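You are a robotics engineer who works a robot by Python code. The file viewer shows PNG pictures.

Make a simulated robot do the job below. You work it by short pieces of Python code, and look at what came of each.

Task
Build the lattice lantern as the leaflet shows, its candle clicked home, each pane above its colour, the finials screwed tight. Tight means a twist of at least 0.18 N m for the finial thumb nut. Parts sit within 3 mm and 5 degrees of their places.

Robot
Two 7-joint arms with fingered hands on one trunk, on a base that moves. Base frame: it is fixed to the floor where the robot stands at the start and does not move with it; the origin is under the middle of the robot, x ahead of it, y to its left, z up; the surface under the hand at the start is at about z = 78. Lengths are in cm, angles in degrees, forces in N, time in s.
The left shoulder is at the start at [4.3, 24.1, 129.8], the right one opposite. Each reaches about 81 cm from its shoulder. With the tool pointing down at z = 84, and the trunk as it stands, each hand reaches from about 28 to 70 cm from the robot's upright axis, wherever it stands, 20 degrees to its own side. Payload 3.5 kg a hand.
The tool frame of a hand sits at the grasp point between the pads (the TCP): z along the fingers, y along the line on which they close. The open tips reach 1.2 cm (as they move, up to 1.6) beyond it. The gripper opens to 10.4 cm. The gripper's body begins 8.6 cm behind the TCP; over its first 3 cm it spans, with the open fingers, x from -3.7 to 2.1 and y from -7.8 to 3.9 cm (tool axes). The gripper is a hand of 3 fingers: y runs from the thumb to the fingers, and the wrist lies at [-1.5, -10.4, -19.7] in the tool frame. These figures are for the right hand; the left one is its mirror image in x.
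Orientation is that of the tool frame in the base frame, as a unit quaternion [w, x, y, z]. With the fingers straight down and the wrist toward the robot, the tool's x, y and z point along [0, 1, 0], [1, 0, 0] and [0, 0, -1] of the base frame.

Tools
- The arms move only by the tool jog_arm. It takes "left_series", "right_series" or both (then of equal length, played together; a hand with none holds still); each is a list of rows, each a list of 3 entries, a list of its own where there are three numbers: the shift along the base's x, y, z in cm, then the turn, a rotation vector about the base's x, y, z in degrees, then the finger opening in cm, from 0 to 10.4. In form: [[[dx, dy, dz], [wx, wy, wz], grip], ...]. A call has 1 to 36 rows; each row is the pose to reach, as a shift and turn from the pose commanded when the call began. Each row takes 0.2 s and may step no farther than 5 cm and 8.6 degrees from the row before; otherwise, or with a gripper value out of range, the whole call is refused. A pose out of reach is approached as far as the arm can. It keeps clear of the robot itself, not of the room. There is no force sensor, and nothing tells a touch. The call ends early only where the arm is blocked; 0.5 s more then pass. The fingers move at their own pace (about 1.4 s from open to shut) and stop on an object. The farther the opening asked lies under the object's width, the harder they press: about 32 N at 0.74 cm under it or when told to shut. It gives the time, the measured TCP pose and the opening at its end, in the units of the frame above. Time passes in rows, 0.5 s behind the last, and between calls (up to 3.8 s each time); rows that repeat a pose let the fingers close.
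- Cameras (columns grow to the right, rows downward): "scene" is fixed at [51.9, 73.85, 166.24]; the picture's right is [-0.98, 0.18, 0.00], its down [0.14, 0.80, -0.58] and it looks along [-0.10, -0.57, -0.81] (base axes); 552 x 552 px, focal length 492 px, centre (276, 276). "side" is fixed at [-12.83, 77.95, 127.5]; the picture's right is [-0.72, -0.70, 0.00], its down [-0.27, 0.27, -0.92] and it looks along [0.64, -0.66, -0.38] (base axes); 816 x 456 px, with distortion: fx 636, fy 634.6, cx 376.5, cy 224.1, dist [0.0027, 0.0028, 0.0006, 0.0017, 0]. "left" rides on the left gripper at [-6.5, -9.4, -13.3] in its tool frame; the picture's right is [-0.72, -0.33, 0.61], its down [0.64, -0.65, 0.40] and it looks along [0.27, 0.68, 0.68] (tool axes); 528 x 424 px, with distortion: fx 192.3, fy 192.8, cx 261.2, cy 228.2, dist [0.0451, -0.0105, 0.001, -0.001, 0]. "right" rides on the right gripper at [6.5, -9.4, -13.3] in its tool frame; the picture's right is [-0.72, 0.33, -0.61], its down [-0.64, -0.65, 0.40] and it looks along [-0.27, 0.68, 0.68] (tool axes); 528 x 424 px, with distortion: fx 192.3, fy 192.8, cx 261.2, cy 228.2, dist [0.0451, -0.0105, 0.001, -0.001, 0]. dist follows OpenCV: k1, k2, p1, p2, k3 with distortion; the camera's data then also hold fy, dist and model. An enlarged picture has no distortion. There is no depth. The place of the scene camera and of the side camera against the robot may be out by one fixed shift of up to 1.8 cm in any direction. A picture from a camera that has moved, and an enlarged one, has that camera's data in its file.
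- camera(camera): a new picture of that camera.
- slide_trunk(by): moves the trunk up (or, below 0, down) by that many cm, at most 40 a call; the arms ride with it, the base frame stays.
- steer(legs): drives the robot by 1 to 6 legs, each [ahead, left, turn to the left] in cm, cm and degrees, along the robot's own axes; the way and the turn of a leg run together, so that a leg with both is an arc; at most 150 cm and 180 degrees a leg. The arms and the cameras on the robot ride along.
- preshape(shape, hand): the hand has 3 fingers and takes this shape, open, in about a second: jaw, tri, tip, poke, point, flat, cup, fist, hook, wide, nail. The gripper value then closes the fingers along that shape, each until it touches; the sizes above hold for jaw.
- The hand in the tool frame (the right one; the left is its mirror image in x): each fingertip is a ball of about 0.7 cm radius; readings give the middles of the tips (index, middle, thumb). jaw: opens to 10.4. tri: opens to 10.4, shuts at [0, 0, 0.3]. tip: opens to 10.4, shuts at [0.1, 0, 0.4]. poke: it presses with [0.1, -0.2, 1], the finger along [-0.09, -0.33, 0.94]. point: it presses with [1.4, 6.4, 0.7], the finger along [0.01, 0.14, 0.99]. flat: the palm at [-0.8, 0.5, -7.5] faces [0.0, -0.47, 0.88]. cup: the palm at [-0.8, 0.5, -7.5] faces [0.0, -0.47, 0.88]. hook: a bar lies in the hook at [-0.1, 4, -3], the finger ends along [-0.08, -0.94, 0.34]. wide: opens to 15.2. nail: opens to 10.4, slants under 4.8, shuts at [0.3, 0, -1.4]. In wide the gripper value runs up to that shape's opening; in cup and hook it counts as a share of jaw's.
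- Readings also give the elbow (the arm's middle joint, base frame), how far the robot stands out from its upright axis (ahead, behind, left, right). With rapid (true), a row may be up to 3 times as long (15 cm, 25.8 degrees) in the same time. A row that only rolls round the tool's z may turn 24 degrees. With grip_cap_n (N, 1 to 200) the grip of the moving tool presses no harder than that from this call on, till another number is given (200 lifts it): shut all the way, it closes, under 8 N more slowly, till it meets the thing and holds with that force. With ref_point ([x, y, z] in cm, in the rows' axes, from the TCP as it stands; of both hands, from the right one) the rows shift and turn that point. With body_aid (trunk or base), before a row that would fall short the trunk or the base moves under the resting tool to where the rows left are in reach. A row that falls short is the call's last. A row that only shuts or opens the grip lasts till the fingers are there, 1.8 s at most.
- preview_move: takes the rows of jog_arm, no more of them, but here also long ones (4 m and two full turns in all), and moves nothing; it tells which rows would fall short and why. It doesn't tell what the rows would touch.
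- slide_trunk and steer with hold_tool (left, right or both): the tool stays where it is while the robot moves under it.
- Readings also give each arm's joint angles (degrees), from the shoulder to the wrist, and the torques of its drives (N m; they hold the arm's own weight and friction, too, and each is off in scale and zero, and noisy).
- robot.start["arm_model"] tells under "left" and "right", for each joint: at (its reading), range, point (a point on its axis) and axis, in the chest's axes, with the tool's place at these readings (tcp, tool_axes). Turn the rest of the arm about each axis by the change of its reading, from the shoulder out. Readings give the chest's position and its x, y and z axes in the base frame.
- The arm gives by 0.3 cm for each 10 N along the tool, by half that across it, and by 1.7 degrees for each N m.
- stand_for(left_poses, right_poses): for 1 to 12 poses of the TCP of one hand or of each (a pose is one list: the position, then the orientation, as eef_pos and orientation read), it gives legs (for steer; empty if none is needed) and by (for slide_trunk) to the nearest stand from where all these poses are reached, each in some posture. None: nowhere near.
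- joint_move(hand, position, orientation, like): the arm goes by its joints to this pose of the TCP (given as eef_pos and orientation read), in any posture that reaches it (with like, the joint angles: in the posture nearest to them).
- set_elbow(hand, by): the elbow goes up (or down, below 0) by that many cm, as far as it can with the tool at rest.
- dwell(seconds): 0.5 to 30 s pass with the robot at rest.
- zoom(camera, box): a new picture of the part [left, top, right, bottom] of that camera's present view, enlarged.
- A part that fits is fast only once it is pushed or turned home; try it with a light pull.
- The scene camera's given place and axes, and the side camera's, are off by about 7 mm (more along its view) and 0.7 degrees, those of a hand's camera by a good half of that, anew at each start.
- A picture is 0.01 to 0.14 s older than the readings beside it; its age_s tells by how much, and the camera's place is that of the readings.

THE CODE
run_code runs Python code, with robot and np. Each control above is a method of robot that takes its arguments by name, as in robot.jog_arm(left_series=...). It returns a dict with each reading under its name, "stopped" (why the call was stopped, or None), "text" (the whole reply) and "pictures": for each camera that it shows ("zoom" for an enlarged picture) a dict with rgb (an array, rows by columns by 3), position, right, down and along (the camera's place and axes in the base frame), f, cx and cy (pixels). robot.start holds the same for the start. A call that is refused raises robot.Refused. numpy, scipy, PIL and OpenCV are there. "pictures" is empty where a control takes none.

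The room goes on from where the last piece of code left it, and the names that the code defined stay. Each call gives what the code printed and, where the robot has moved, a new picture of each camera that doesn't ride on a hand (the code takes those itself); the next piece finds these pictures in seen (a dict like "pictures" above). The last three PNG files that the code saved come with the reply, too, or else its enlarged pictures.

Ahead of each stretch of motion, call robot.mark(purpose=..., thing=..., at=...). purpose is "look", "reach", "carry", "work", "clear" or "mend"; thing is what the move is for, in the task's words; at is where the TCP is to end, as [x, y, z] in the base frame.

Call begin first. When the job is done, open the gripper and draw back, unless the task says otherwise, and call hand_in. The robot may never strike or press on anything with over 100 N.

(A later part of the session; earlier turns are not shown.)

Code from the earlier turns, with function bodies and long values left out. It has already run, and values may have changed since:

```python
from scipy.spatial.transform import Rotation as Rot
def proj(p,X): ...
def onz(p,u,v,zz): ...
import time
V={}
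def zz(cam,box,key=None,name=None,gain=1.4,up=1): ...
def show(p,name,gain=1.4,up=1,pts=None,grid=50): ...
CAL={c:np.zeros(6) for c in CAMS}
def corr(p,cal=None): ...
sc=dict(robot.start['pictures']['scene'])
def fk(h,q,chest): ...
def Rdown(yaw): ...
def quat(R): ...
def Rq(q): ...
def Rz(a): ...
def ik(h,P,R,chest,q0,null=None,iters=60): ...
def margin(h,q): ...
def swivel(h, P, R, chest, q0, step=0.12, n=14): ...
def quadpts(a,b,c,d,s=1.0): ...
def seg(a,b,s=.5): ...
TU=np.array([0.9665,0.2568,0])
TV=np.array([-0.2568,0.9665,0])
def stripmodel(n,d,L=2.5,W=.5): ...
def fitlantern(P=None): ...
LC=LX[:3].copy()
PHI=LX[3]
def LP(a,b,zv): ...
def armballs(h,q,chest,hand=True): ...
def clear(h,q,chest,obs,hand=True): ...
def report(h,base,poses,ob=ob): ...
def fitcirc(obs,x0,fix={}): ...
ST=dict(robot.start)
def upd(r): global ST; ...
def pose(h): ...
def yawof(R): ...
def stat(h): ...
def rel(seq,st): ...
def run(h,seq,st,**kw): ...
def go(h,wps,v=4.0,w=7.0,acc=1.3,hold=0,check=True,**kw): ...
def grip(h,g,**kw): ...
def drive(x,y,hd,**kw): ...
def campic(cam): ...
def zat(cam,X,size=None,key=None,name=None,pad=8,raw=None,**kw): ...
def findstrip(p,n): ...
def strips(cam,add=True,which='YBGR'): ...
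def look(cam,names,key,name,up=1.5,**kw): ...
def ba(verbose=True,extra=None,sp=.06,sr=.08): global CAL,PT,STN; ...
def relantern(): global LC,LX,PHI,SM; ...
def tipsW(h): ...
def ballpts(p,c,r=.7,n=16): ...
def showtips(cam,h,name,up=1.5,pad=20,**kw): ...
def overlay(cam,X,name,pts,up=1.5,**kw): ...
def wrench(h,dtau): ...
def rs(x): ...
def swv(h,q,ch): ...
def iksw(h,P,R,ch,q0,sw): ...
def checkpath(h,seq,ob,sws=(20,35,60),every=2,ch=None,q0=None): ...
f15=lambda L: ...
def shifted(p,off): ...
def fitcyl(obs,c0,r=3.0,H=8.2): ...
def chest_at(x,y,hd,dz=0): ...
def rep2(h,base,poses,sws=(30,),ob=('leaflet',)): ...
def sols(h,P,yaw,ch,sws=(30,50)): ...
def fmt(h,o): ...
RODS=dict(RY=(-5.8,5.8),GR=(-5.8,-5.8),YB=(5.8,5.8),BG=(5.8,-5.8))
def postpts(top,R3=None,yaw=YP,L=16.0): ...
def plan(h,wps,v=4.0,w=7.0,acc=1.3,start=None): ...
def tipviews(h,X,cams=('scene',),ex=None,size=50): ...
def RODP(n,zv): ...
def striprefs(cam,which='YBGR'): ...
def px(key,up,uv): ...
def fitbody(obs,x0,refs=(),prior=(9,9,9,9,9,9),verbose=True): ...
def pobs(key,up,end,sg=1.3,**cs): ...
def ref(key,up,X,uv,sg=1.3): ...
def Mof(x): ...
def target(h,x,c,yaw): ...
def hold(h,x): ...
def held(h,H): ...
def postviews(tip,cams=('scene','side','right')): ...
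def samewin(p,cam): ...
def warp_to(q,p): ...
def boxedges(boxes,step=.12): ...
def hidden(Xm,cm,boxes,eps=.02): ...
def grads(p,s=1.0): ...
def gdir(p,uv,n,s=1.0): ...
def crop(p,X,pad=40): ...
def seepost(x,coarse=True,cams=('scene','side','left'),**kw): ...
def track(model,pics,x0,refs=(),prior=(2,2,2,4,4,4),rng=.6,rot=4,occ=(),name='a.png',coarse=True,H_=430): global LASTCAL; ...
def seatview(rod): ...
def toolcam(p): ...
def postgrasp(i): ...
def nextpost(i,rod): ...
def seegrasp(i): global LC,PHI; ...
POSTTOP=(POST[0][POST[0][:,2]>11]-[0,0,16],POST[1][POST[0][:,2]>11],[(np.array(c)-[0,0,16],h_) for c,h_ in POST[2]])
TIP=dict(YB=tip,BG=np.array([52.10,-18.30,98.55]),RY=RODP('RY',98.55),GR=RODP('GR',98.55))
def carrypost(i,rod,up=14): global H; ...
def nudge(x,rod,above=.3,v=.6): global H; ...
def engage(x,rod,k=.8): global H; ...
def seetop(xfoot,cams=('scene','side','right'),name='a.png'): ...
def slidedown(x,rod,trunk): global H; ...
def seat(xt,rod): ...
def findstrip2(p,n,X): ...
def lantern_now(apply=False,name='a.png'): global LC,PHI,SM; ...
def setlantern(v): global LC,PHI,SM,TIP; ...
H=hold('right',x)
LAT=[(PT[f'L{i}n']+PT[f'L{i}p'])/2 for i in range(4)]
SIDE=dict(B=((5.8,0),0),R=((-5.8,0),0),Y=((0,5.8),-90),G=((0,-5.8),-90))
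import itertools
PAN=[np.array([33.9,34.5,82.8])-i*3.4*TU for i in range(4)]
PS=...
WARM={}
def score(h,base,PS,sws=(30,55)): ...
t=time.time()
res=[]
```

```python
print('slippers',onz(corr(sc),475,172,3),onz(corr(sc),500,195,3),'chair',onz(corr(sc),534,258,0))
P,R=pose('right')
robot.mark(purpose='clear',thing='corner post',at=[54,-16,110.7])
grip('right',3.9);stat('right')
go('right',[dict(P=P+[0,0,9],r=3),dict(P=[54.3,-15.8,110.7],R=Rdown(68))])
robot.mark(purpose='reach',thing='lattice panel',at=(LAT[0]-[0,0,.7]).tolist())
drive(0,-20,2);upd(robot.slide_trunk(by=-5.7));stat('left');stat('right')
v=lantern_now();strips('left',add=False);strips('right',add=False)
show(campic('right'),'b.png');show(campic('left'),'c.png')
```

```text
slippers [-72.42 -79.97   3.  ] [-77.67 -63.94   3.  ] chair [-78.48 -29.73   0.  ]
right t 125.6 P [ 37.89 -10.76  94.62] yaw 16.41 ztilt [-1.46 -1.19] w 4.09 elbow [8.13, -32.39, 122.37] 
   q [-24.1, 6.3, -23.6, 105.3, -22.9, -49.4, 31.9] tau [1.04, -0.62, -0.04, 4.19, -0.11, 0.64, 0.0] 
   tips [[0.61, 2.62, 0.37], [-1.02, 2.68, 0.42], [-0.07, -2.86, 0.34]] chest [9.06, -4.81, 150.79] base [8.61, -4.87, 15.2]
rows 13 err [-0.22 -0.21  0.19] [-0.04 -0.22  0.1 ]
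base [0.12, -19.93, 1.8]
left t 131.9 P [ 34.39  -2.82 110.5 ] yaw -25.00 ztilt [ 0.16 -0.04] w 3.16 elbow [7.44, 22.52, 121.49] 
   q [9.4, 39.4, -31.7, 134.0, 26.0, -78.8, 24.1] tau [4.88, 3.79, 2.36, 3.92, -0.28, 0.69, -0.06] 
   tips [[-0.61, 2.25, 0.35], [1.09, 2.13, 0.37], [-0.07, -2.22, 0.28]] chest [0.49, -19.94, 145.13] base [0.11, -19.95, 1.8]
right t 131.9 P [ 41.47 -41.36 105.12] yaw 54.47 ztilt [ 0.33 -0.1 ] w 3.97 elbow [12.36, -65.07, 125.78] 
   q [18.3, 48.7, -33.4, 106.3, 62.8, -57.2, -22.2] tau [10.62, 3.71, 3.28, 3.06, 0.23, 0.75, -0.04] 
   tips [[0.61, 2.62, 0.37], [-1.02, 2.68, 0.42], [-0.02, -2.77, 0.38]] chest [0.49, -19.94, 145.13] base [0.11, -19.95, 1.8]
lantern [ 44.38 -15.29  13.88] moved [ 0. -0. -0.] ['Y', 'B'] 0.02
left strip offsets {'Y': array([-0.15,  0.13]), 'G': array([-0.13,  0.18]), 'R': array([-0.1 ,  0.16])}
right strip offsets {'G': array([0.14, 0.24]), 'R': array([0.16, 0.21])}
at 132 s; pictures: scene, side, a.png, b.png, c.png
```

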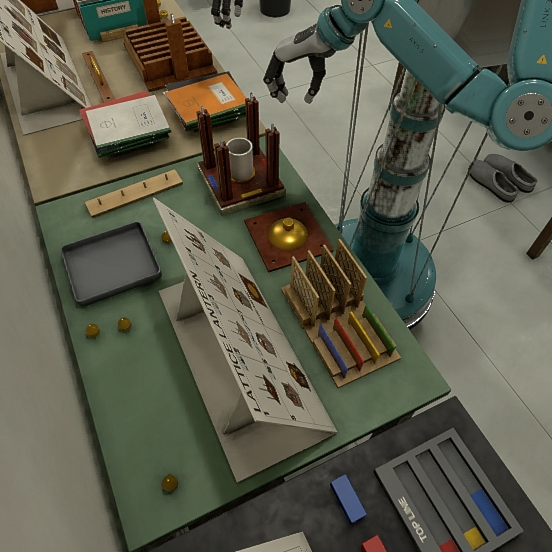

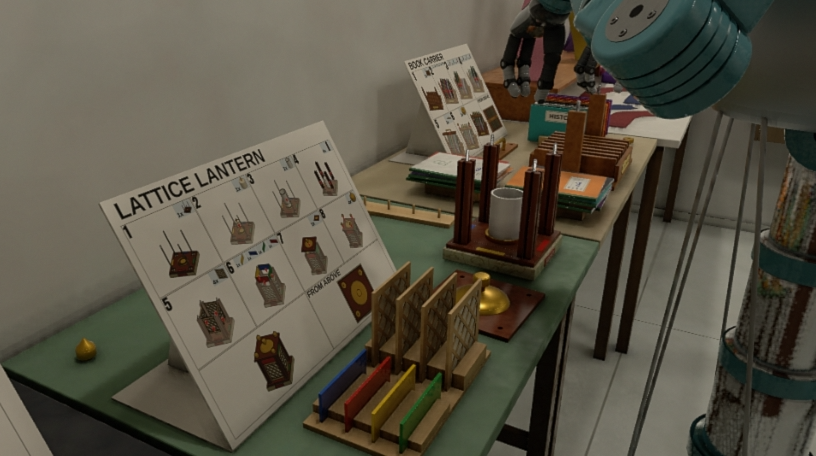

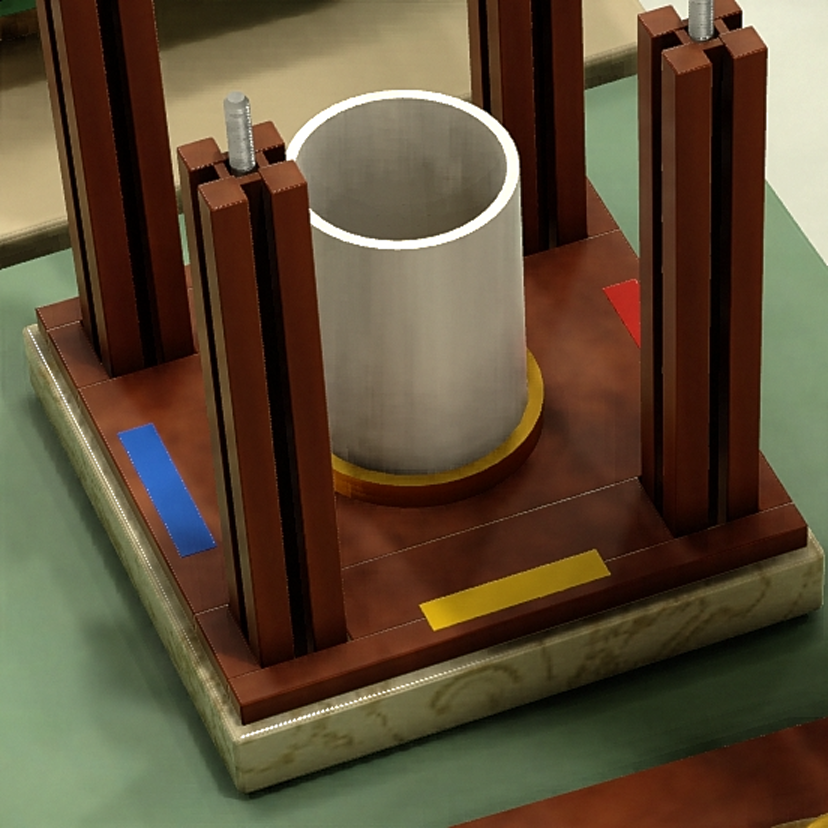

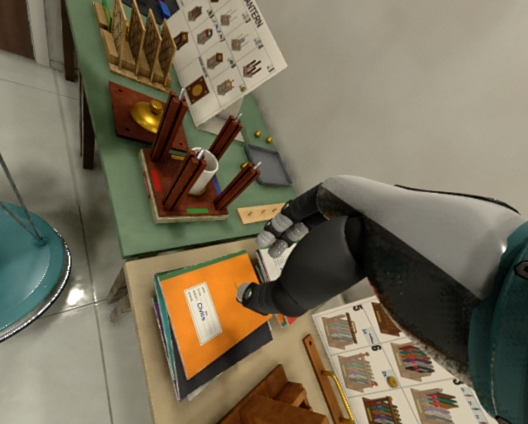

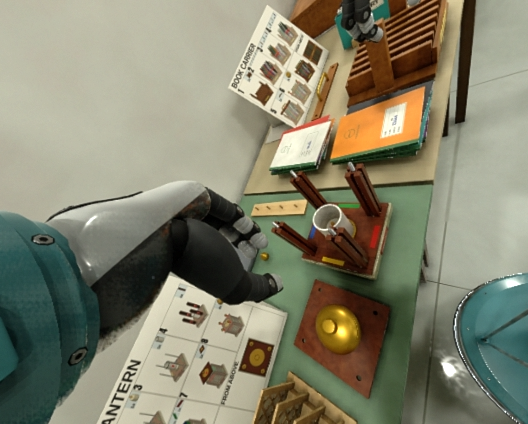

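```python
p=corr(V['r4b']);zt=PT['P2'][2]
q=[onz(p,u,v,zt) for u,v in f15([(233,354),(308,402),(354,430),(424,469),(356,127),(313,208),(284,263),(352,308),(379,252),(394,336)])]
print('block',np.linalg.norm(q[0]-q[1]).round(2),'groove',np.linalg.norm(q[1]-q[2]).round(2),'block',np.linalg.norm(q[2]-q[3]).round(2),'groove2',np.linalg.norm(q[5]-q[6]).round(2),'total',np.linalg.norm(q[0]-q[3]).round(2))
PTOP={}
for n in RODS:
    PTOP[n]=seetop(np.array([*TIP[n][:2],80.67,0,0,PHI]),cams=('scene','side','left','right'),name=None)
    print(n,Rz(-PHI)@(PTOP[n][:3]-LC),PTOP[n][5]-PHI)
zat('scene',PT['L0p'],size=40,key='s_l0',name='a.png',up=1.5)
zat('side',PT['L1p'],size=80,key='d_l0',name='b.png')
zat('side',PAN[1],size=136,key='d_pan',name='c.png')
```

```text
block 0.92 groove 0.58 block 0.89 groove2 0.57 total 2.38
track [ 37.27 -11.1   96.58  -0.34  -0.03  13.89] sd [0.02 0.02 0.02 0.17 0.13 0.27] ['scene 251/308', 'side 207/308', 'left 226/308', 'right 234/308']
RY [-5.9   5.77 15.16] 0.004268223230292634
track [ 40.06 -22.28  96.62  -0.48  -0.26  14.18] sd [0.02 0.02 0.02 0.18 0.14 0.3 ] ['scene 244/308', 'side 163/308', 'left 232/308', 'right 208/308']
GR [-5.87 -5.75 15.19] 0.2922999183484638
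track [48.6  -8.2  96.6  -0.18 -0.25 13.71] sd [0.02 0.02 0.02 0.17 0.15 0.32] ['scene 200/308', 'side 231/308', 'left 243/308', 'right 255/308']
YB [ 5.8   5.87 15.17] -0.1747912710371473
track [ 51.33 -19.52  96.62  -0.32  -0.31  14.59] sd [0.02 0.03 0.02 0.18 0.16 0.35] ['scene 140/308', 'side 225/308', 'left 206/308', 'right 238/308']
BG [ 5.74 -5.78 15.19] 0.703898134089437
at 132 s; pictures: a.png, b.png, c.png
```

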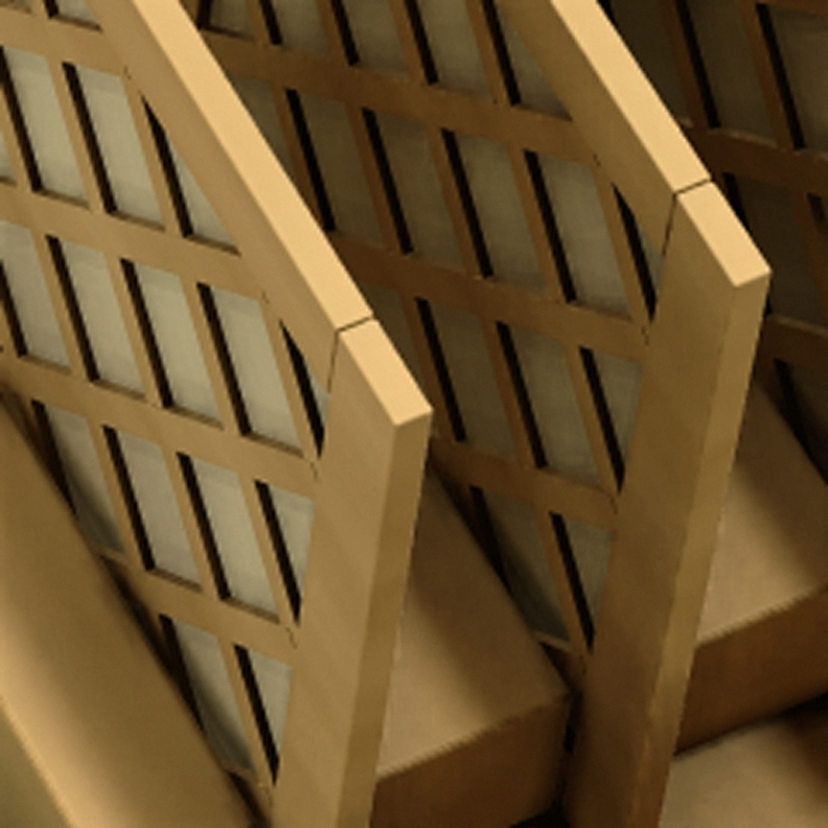

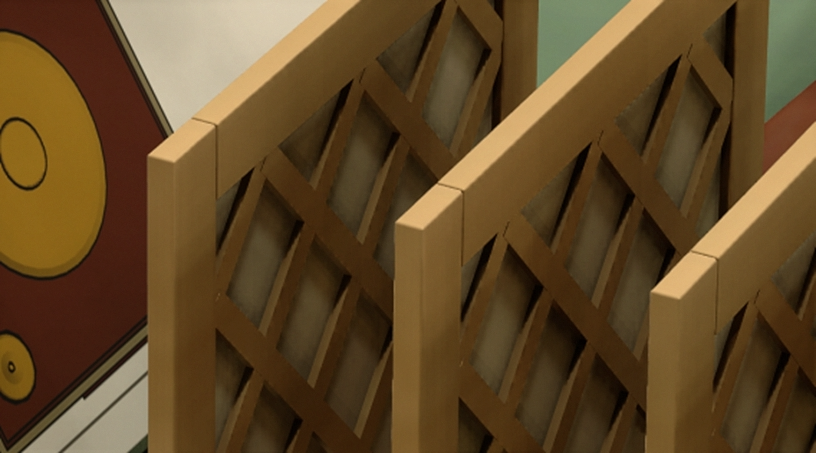

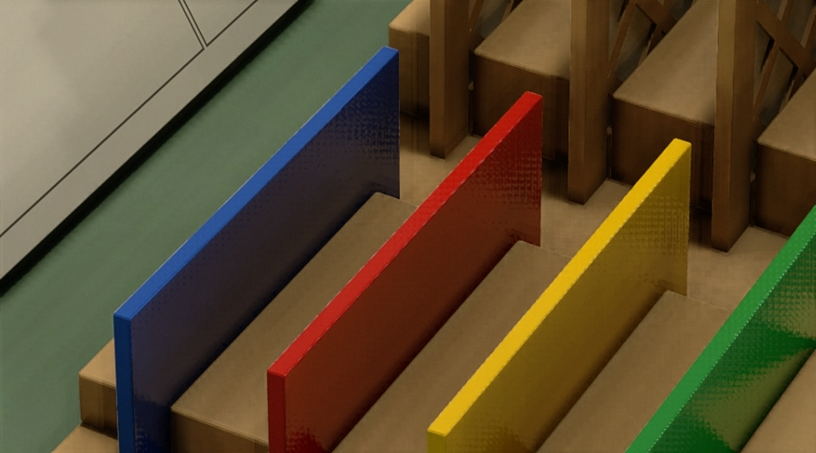

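```python
p=corr(V['s_l0']);zt=89.95
q=[onz(p,u,v,zt) for u,v in f15([(395,426),(432,411),(734,287),(771,271),(338,330)])];print('lat thick',np.linalg.norm(q[0]-q[1]).round(2),np.linalg.norm(q[2]-q[3]).round(2),'stile',np.linalg.norm(q[0]-q[4]).round(2))
p=corr(V['d_l0']);q=[onz(p,u,v,zt) for u,v in [(148,154),(175,163),(395,221),(423,230)]];print(np.linalg.norm(q[0]-q[1]).round(2),np.linalg.norm(q[2]-q[3]).round(2))
def drop(p,top,uv):
    zs=np.arange(70,100,.01);pr=proj(p,np.stack([0*zs+top[0],0*zs+top[1],zs],1));return zs[np.linalg.norm(pr-uv,axis=1).argmin()].round(2)
print('rail bottom',drop(p,onz(p,217,125,zt),(216,199)))
p=corr(V['d_pan']);zp=PT['Bn'][2];print(zp,PT['Bn'],PT['Bp'],PT['Rn'],PT['Yn'],PT['Gn'])
q=[onz(p,u,v,zp) for u,v in [(114,315),(131,320),(268,371),(286,376),(399,50),(543,96)]];print('pane thick',np.linalg.norm(q[0]-q[1]).round(2),np.linalg.norm(q[2]-q[3]).round(2),'len',np.linalg.norm(q[1]-q[4]).round(2),np.linalg.norm(q[3]-q[5]).round(2))
print('pane foot',drop(p,q[5],(540,247)),'lat foot',drop(p,PT['L1p'],(577,203)))
print('divider',drop(p,q[1]+(q[4]-q[1])*.1-.1*TU,(171,405)),drop(p,PT['L1p']-1.0*TV-.3*TU,(612,97)))
```

```text
lat thick 0.37 0.38 stile 1.1
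0.4 0.4
rail bottom 88.9
82.93382236739598 [35.13 29.61 82.93] [32.39 39.47 82.95] [31.85 28.67 82.9 ] [28.56 27.77 82.92] [25.26 26.82 82.84]
pane thick 0.37 0.37 len 10.3 10.26
pane foot 79.16 lat foot 78.93
divider 80.27 81.15
at 132 s; pictures: none, as the robot has not moved
```

```python
def platemodel(Hh,frame):
    outer=[([0,0,Hh/2],np.array([.195,5.12,Hh/2]))];X,T=boxedges(outer,.07)
    if frame:
        X2,T2=boxedges([([0,0,Hh/2],np.array([.195,4.02,Hh/2-1.05]))],.1);k=T2[:,0]<.5;X=np.vstack([X,X2[k]]);T=np.vstack([T,T2[k]])
    return (X,T,outer)
LATM=platemodel(11,True);PANM=platemodel(4,False)
def topsmodel():
    X=[];T=[];B=[]
    for n in RODS:
        c=Rz(-PHI)@(PTOP[n][:3]-LC);M=Rz(PTOP[n][5]-PHI);k=POSTTOP[0][:,2]>-2.5
        X.append(c+POSTTOP[0][k]@M.T);T.append(POSTTOP[1][k]);B+=[(c+b,h_) for b,h_ in POSTTOP[2]]
    return (np.vstack(X),np.vstack(T),B)
TOPS=topsmodel();OCC=TOPS[2]+[([0,0,4.2],np.array([2.6,2.6,4.2]))]
def toprefs(cam,name=None,extra=()):
    raw=campic(cam);C=np.array([PTOP[n][:3]+[a,b,0] for n in RODS for a,b in((1,1),(-1,-1))]);uv=proj(corr(raw),C)
    C=C[(uv>0).all(1)&(uv<[528,424]).all(1)]
    if len(C)<2: return striprefs(cam)
    p=zat(cam,C,pad=10,raw=raw);sr=striprefs(cam)
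    track(TOPS,[p],[*LC,0,0,PHI],sr,prior=(1e-3,)*6,rng=.45,rot=0,name=name,occ=list(extra))
    c=corr(p,LASTCAL);return [(p,X,proj(c,X),1.0) for X in C]+sr
def seeplate(model,x,cams=('scene','side','left','right'),refs=True,occ=None,name='a.png',**kw):
    Hh=model[2][0][1][2]*2;M=Mof(x);C8=np.array([x[:3]+M@[0,b,c] for b in(-5.2,5.2) for c in(0,Hh)]);pics=[];rf=[]
    for c in cams:
        if c in('left','right'):
            pics.append(zat(c,C8,pad=8))
            if refs: rf+=toprefs(c)
        else: pics.append(crop(zat(c,C8,size={'scene':92,'side':150}[c]),C8))
    return track(model,pics,x,rf,occ=OCC if occ is None else occ,name=name,**kw)
def slot(s):
    a,b={'G':('GR','BG'),'B':('YB','BG'),'R':('RY','GR'),'Y':('RY','YB')}[s];c=(PTOP[a][:3]+PTOP[b][:3])/2;d=PTOP[b][:3]-PTOP[a][:3]
    yaw=np.degrees(np.arctan2(d[1],d[0]))+90;y0=PHI+SIDE[s][1];return np.array([c[0],c[1],96.62]),(yaw-y0+90)%180-90+y0
for s in 'GBRY': print(s,slot(s))
LATX=[np.array([*LAT[i][:2],78.95,0,0,15.5]) for i in range(4)]
def plategrasp(x,Hh,depth=.85):
    R=Rdown(x[5]);return x[:3]+Mof(x)@[0,0,Hh-depth+.35]-R@[.1,-.05,0],R
Pg,Rg=plategrasp(LATX[0],11)
robot.mark(purpose='reach',thing='lattice panel',at=Pg.tolist())
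go('left',[dict(P=Pg+[0,-2,11],R=Rg,g=2.0,r=7),dict(P=Pg+[0,0,4],r=1),dict(P=Pg,v=1.5)],hold=1);stat('left')
tipviews('left',LAT[0],cams=('scene','side'),ex=[PT['L0n'],PT['L0p']],size=60)
```

```text
G (array([ 45.7 , -20.9 ,  96.62]), np.float64(-76.24620755289635))
B (array([ 49.97, -13.86,  96.62]), np.float64(13.57230783555244))
R (array([ 38.66, -16.69,  96.62]), np.float64(14.049345986870097))
Y (array([42.93, -9.65, 96.62]), np.float64(-75.62388907815762))
rows 15 err [ 0.1   0.09 -0.17] [ 0.23  0.11 -0.06]
left t 135.3 P [37.18 22.74 89.28] yaw 15.44 ztilt [-0.11  0.23] w 1.96 elbow [1.02, 22.03, 120.89] 
   q [-5.8, 37.8, -13.8, 83.9, 15.4, -37.2, 34.3] tau [3.78, 7.9, 3.04, 4.23, -0.24, 0.55, 0.03] 
   tips [[-0.54, 1.77, 0.45], [1.04, 1.61, 0.37], [0.01, -1.83, 0.23]] chest [0.53, -19.94, 145.13] base [0.11, -19.95, 1.8]
at 135 s; pictures: scene, side, a.png, b.png, c.png
```

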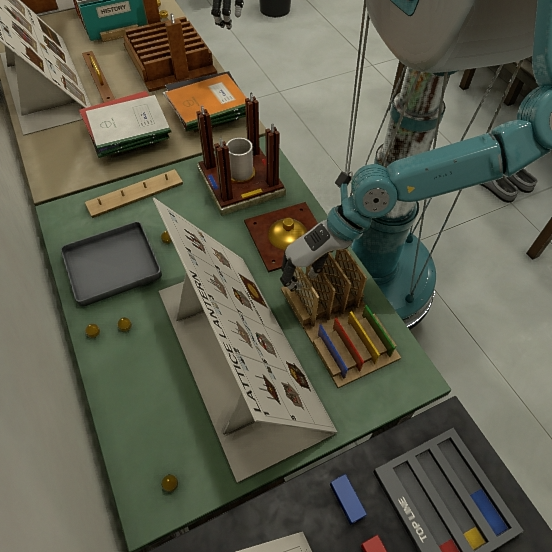

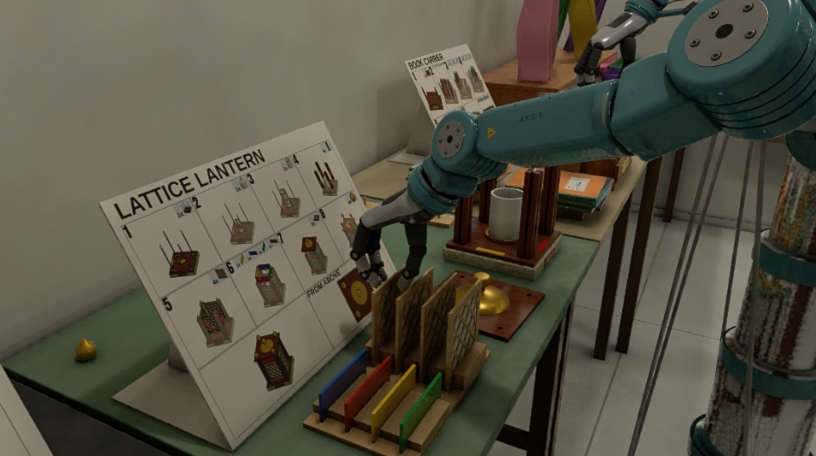

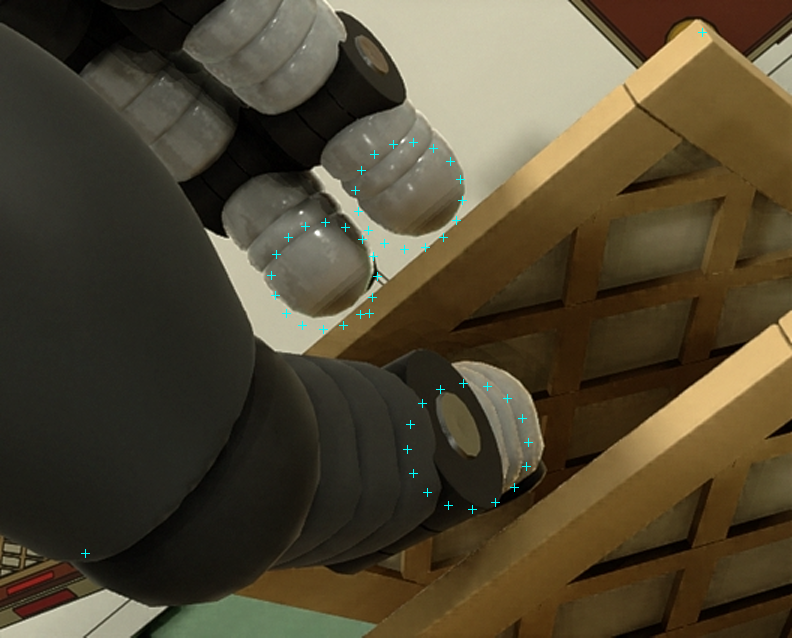

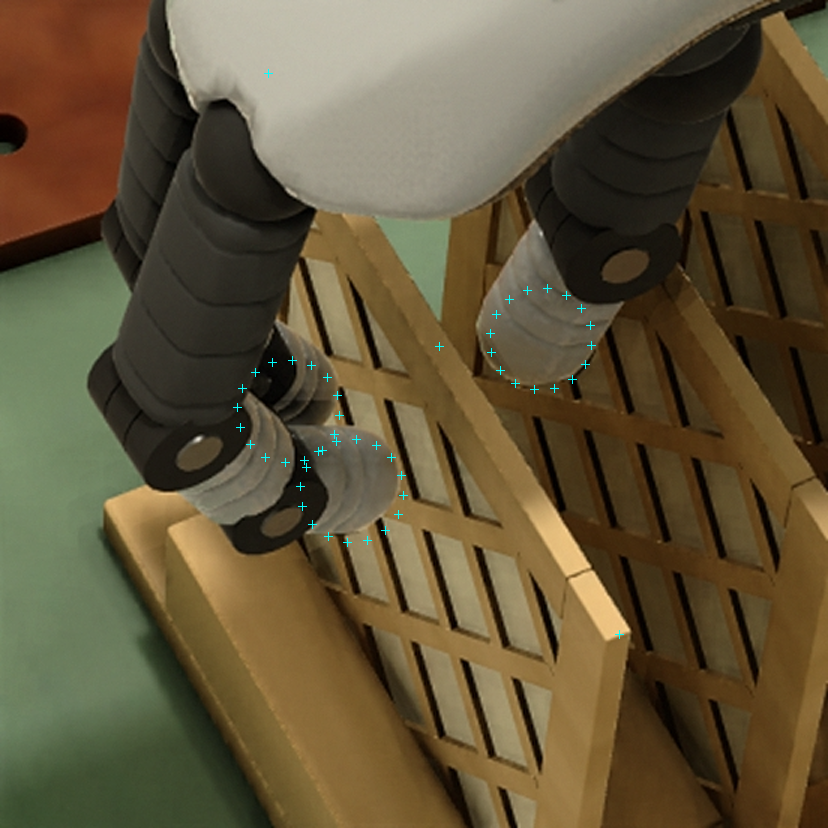

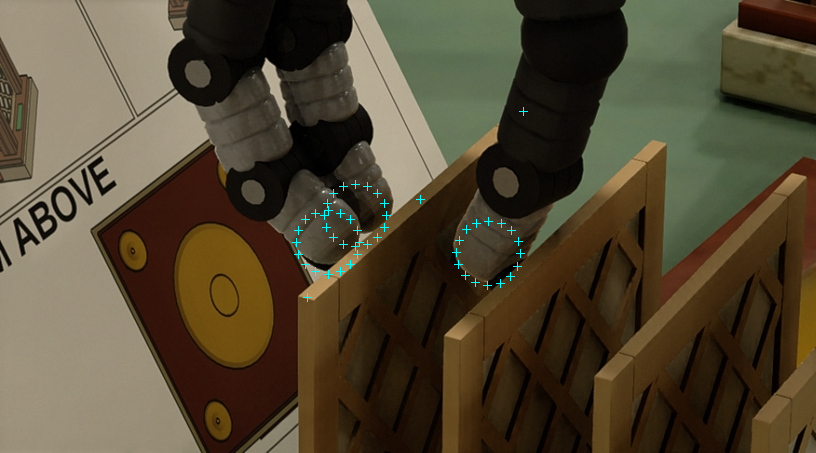

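```python
grip('left',0,grip_cap_n=5);stat('left')
tipviews('left',LAT[0],cams=('scene','side'),ex=[PT['L0n'],PT['L0p']],size=60)
```

```text
left t 136.6 P [37.18 22.76 89.31] yaw 15.44 ztilt [-0.11  0.23] w 0.03 elbow [1.02, 22.03, 120.89] 
   q [-5.8, 37.8, -13.8, 84.0, 15.4, -37.2, 34.3] tau [4.13, 7.84, 2.78, 3.44, -0.26, 0.48, 0.01] 
   tips [[-0.69, 0.26, 0.46], [1.12, 0.67, 0.24], [-0.01, -1.15, 0.4]] chest [0.52, -19.94, 145.13] base [0.11, -19.95, 1.8]
at 137 s; pictures: scene, side, a.png, b.png, c.png
```

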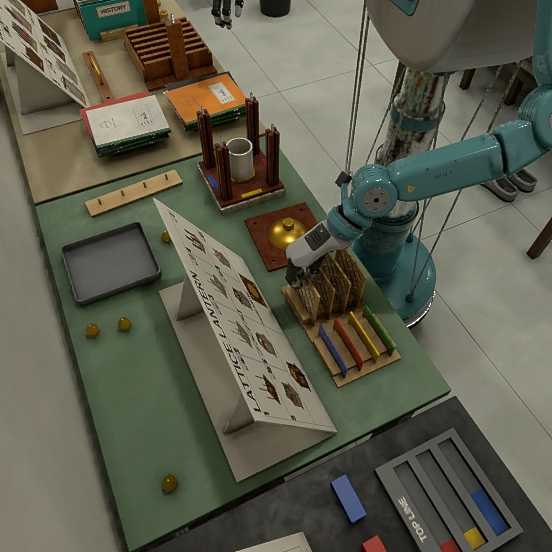

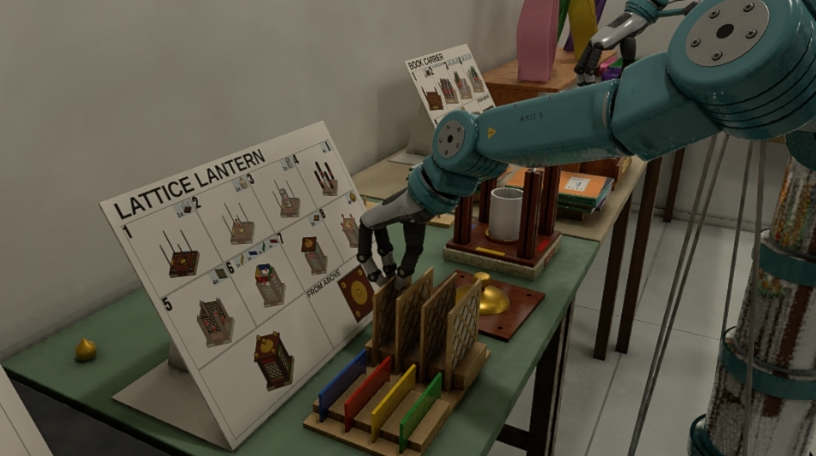

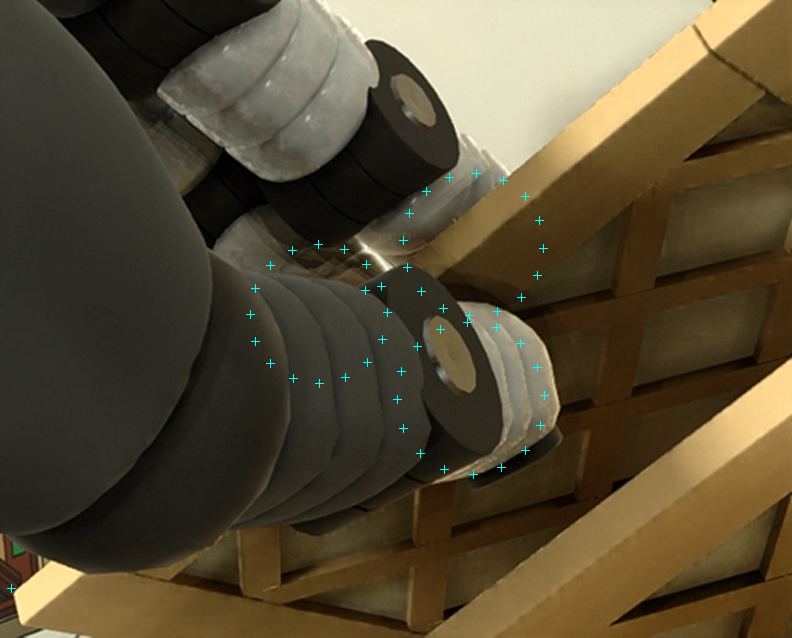

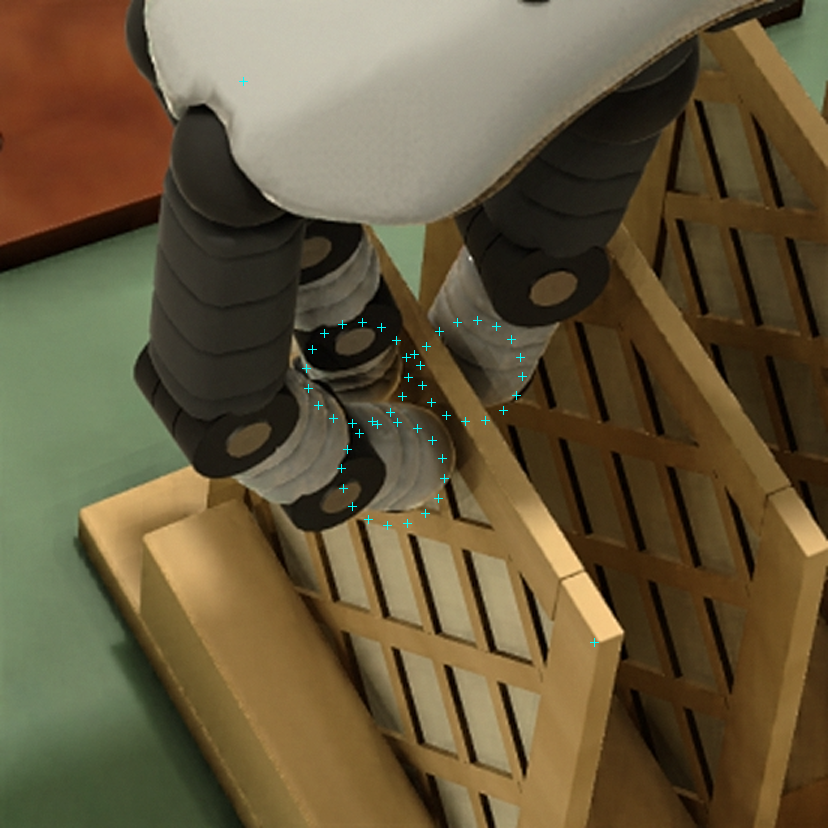

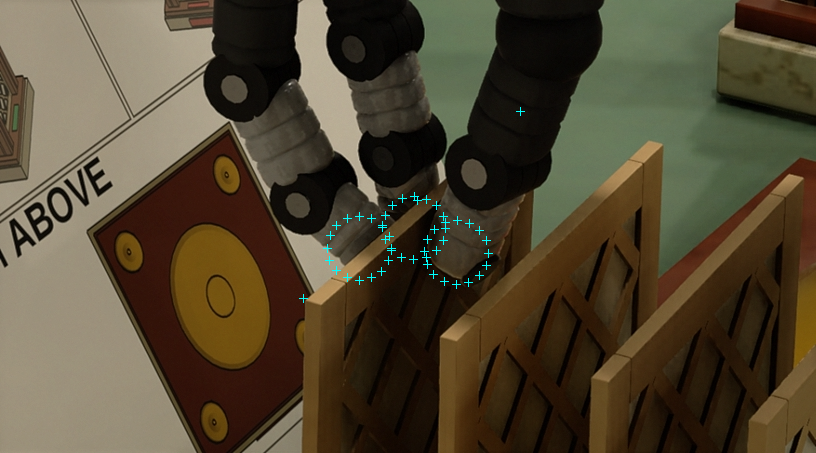

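```python
def carryplate(x0,model,s,lift=14,above=2.9):
    global H
    H=hold('left',x0);P,R=pose('left');c,yaw=slot(s)
    Pt,Rt=target('left',x0,c+[0,0,above],yaw)
    W=[dict(P=P+[0,0,3.5],v=2,r=1),dict(P=P+[0,-1,lift],r=6),dict(P=[Pt[0]*.6+P[0]*.4,2,Pt[2]+.8],R=Rot.from_rotvec(.55*Rot.from_matrix(Rt@R.T).as_rotvec()).as_matrix()@R,r=8),dict(P=Pt+[0,0,.9],R=Rt,r=.9),dict(P=Pt,v=.7)]
    go('left',W,hold=1);stat('left')
    x=seeplate(model,held('left',H),rng=1.0,rot=5,prior=(2,2,2,6,6,8));report(x,s);H=hold('left',x);return x
def report(x,s):
    c,yaw=slot(s);M=Mof(x);E=[Rz(-yaw)@(x[:3]+M@[0,b,0]-c)-[0,b,0] for b in(-5.12,5.12)]
    print(s,'corners (across, along, up):',E[0],E[1],'lean,roll',Rz(-yaw)@[x[4],-x[3],0],'dyaw %.2f'%(x[5]-yaw));return np.array(E)
robot.mark(purpose='carry',thing='lattice panel',at=[*slot('G')[0][:2],91.9])
x=carryplate(LATX[0],LATM,'G')
```

```text
rows 21 err [ 0.01 -0.1  -0.08] [-0.09  0.12  0.32]
left t 141.0 P [ 45.72 -21.17 109.8 ] yaw -75.99 ztilt [0.11 0.01] w 0.03 elbow [24.35, 8.07, 125.22] 
   q [46.5, 10.5, -51.5, 80.7, 59.1, -71.0, -30.2] tau [10.17, -1.75, 3.24, 4.26, 0.43, 0.6, 0.03] 
   tips [[-0.69, 0.26, 0.46], [1.12, 0.67, 0.24], [0.0, -0.98, 0.37]] chest [0.52, -19.93, 145.09] base [0.11, -19.95, 1.8]
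track [ 44.38 -15.29  81.43  -0.     0.    13.88] sd [0. 0. 0. 0. 0. 0.] ['left 392/518']
track [ 44.38 -15.29  81.43   0.     0.    13.88] sd [0. 0. 0. 0. 0. 0.] ['right 373/572']
track [ 45.96 -20.58  99.67   0.41  -0.68 -76.49] sd [0.02 0.02 0.02 0.14 0.08 0.2 ] ['scene 124/455', 'side 185/456', 'left 147/455', 'right 146/455']
G corners (across, along, up): [-0.26  0.33  2.98] [-0.22  0.33  3.12] lean,roll [ 0.24 -0.76  0.  ] dyaw -0.24
at 141 s; pictures: scene, side, a.png
```

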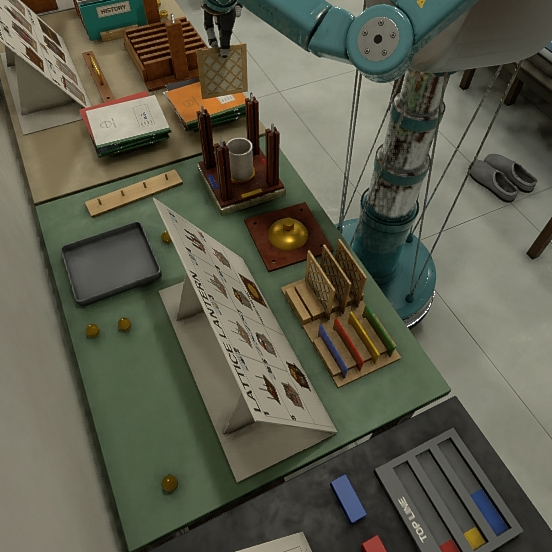

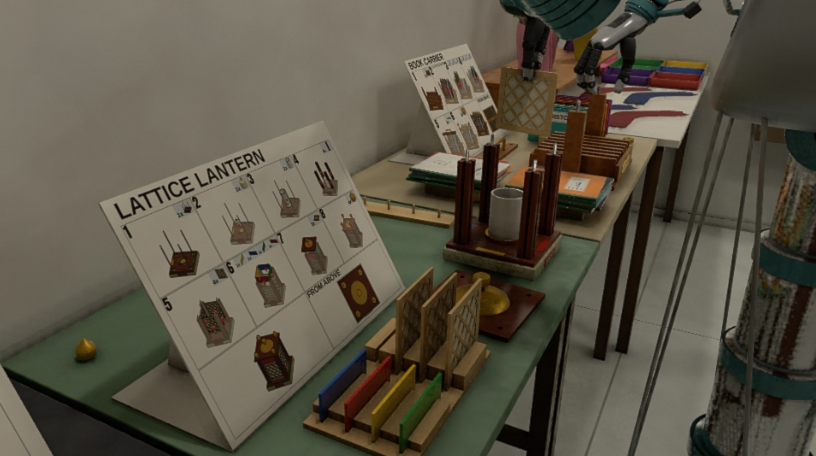

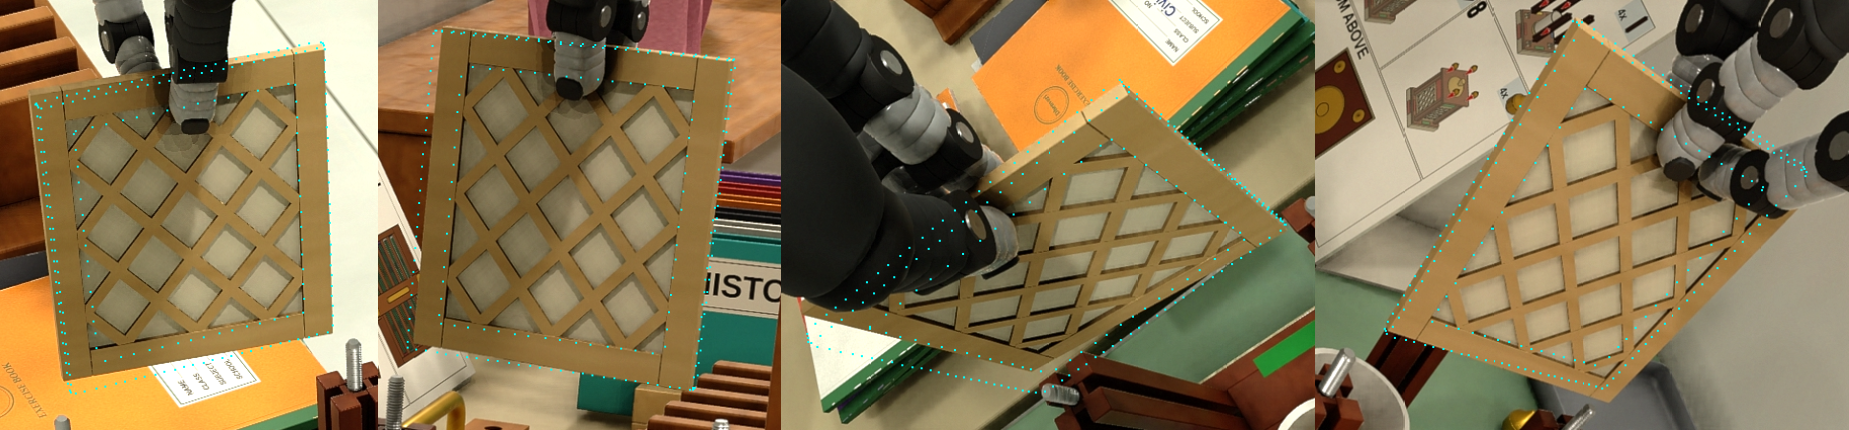

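```python
from scipy.ndimage import maximum_filter,gaussian_filter
def globalfit(model,pics,x0,cal,pivot,sig=(.25,.25,.25,3,3,7),occ=None,seed=0):
    Xm,Tm,boxes=model;rs_=np.random.RandomState(seed);M0=Mof(x0);piv=np.array(pivot,float);pw=x0[:3]+M0@piv;D=[]
    for p in pics:
        c=corr(p,cal if p['cam'] in cal else CAL);W=x0[:3]+Xm@M0.T;ok=~hidden(Xm,M0.T@(c['position']-x0[:3]),boxes)
        if occ: ok&=~hidden((W-LC)@Rz(PHI),Rz(-PHI)@(c['position']-LC),occ)
        i=np.where(ok)[0];i=i[np.linspace(0,len(i)-1,min(160,len(i))).astype(int)]
        t=proj(c,W[i]+.05*Tm[i]@M0.T)-proj(c,W[i]);b=np.round((np.arctan2(t[:,1],t[:,0])+np.pi/2)/(np.pi/12)).astype(int)%12
        gx,gy=grads(p,1.5);mag=np.sqrt((gx**2+gy**2).sum(2))+1e-6;G=[]
        for a in np.arange(12)*np.pi/12:
            g=np.linalg.norm(gx*np.cos(a)+gy*np.sin(a),axis=2);G.append(np.minimum(g,.1)*(g/mag)**12)
        G=np.array(G);sc_=c['f']/((pw-c['position'])@c['along'])
        D.append((c,Xm[i]-piv,b,[gaussian_filter(G,(0,s*sc_,s*sc_)) for s in(.16,.07,.03)]))
    def sc(Z,l):
        Rm=(Rot.from_rotvec(np.c_[Z[:,3:5],0*Z[:,0]],degrees=True)*Rot.from_euler('z',Z[:,5:6],degrees=True)).as_matrix()@M0;S=0
        for c,Xi,b,G in D:
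            W=pw+Z[:,None,:3]+np.einsum('nij,kj->nki',Rm,Xi)-c['position'];d=W@c['along'];Hh,Ww=G[l].shape[1:]
            u=np.round(c['cx']+c['f']*(W@c['right'])/d).astype(int);v=np.round(c['cy']+c['f']*(W@c['down'])/d).astype(int)
            S=S+(G[l][b,np.clip(v,0,Hh-1),np.clip(u,0,Ww-1)]*((u>=0)&(u<Ww)&(v>=0)&(v<Hh))).mean(1)
        return S
    Z=rs_.randn(12000,6)*sig;sg=np.array(sig,float)
    for l,k in((0,.4),(0,.25),(1,.15),(1,.1),(2,.05),(2,.03)):
        S=sc(Z,l);E=Z[np.argsort(-S)[:40]];Z=np.vstack([E,E[rs_.randint(0,40,3000)]+rs_.randn(3000,6)*sg*k])
    z=Z[sc(Z,2).argmax()];M=Rot.from_rotvec([z[3],z[4],0],degrees=True).as_matrix()@Rz(z[5])@M0
    rv=np.cross([0,0,1],M[:,2]);Y=Rot.from_rotvec(rv).as_matrix().T@M
    return np.array([*(pw+z[:3]-M@piv),*np.degrees(rv[:2]),np.degrees(np.arctan2(Y[1,0],Y[0,0]))])
import io,contextlib
def seeplate(model,x,cams=('scene','side','left','right'),refs=True,occ=None,name='a.png',sig=(.25,.25,.25,3,3,7),prior=(1,1,1,3,3,3),**kw):
    Hh=model[2][0][1][2]*2;M=Mof(x);C8=np.array([x[:3]+M@[a,b,c] for a in(-.6,.6) for b in(-5.3,5.3) for c in(0,Hh)]);pics=[];rf=[];cal=dict(CAL);occ=OCC if occ is None else occ
    for c in cams:
        if c in('left','right'):
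            pics.append(zat(c,C8,pad=8))
            if refs:
                with contextlib.redirect_stdout(io.StringIO()): rf+=toprefs(c)
                if c in LASTCAL: cal[c]=LASTCAL[c]
        else: pics.append(crop(zat(c,C8,size={'scene':92,'side':150}[c]),C8))
    xg=globalfit(model,pics,x,cal,[0,0,Hh-1],sig,occ)
    return track(model,pics,xg,rf,occ=occ,name=name,coarse=False,prior=prior,**kw)
t=time.time();x=seeplate(LATM,x);report(x,'G');H=hold('left',x);print(time.time()-t)
```

```text
track [ 46.06 -20.89  99.66   0.56  -0.74 -81.7 ] sd [0.01 0.02 0.02 0.12 0.06 0.14] ['scene 355/456', 'side 339/456', 'left 193/455', 'right 337/455']
G corners (across, along, up): [-0.41  0.37  2.96] [0.57 0.33 3.11] lean,roll [ 0.37 -0.85  0.  ] dyaw -5.46
38.21108531951904
at 141 s; pictures: a.png
```

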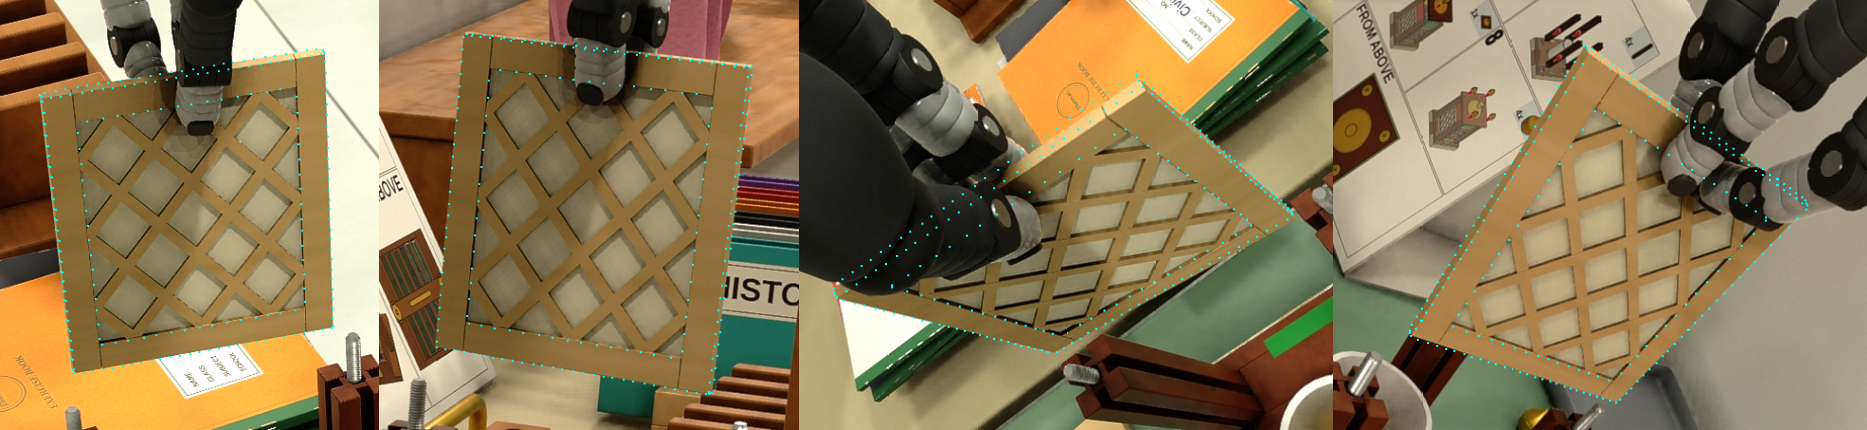

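```python
def alignplate(x,model,s,above=.45,first=True,**kw):
    global H
    H=hold('left',x);c,yaw=slot(s);Pt,Rt=target('left',x,c+[0,0,above],yaw);dz=x[2]-c[2]-above
    W=[dict(P=Pt+[0,0,dz*.72],R=Rt,r=.3,v=.8),dict(P=Pt,v=.6)] if first else [dict(P=Pt,R=Rt,v=.3)]
    go('left',W,v=1,w=2.2,hold=1)
    x=seeplate(model,held('left',H),sig=(.12,.12,.12,1,1,1.5),**kw);report(x,s);H=hold('left',x);print('w',ST['left_width'],ST['left_fingertips']);return x
x=alignplate(x,LATM,'G')
```

```text
rows 8 err [-0.04  0.03 -0.09] [ 0.06 -0.08 -0.47]
track [ 45.56 -20.85  96.96  -0.07  -0.25 -76.86] sd [0.01 0.02 0.01 0.09 0.06 0.11] ['scene 341/455', 'side 315/456', 'left 338/455', 'right 329/455']
G corners (across, along, up): [-0.13 -0.12  0.32] [-0.02 -0.12  0.36] lean,roll [-0.12 -0.23  0.  ] dyaw -0.61
w 0.03 [[-0.69, 0.26, 0.46], [1.12, 0.67, 0.24], [0.0, -0.98, 0.37]]
at 143 s; pictures: scene, side, a.png
```

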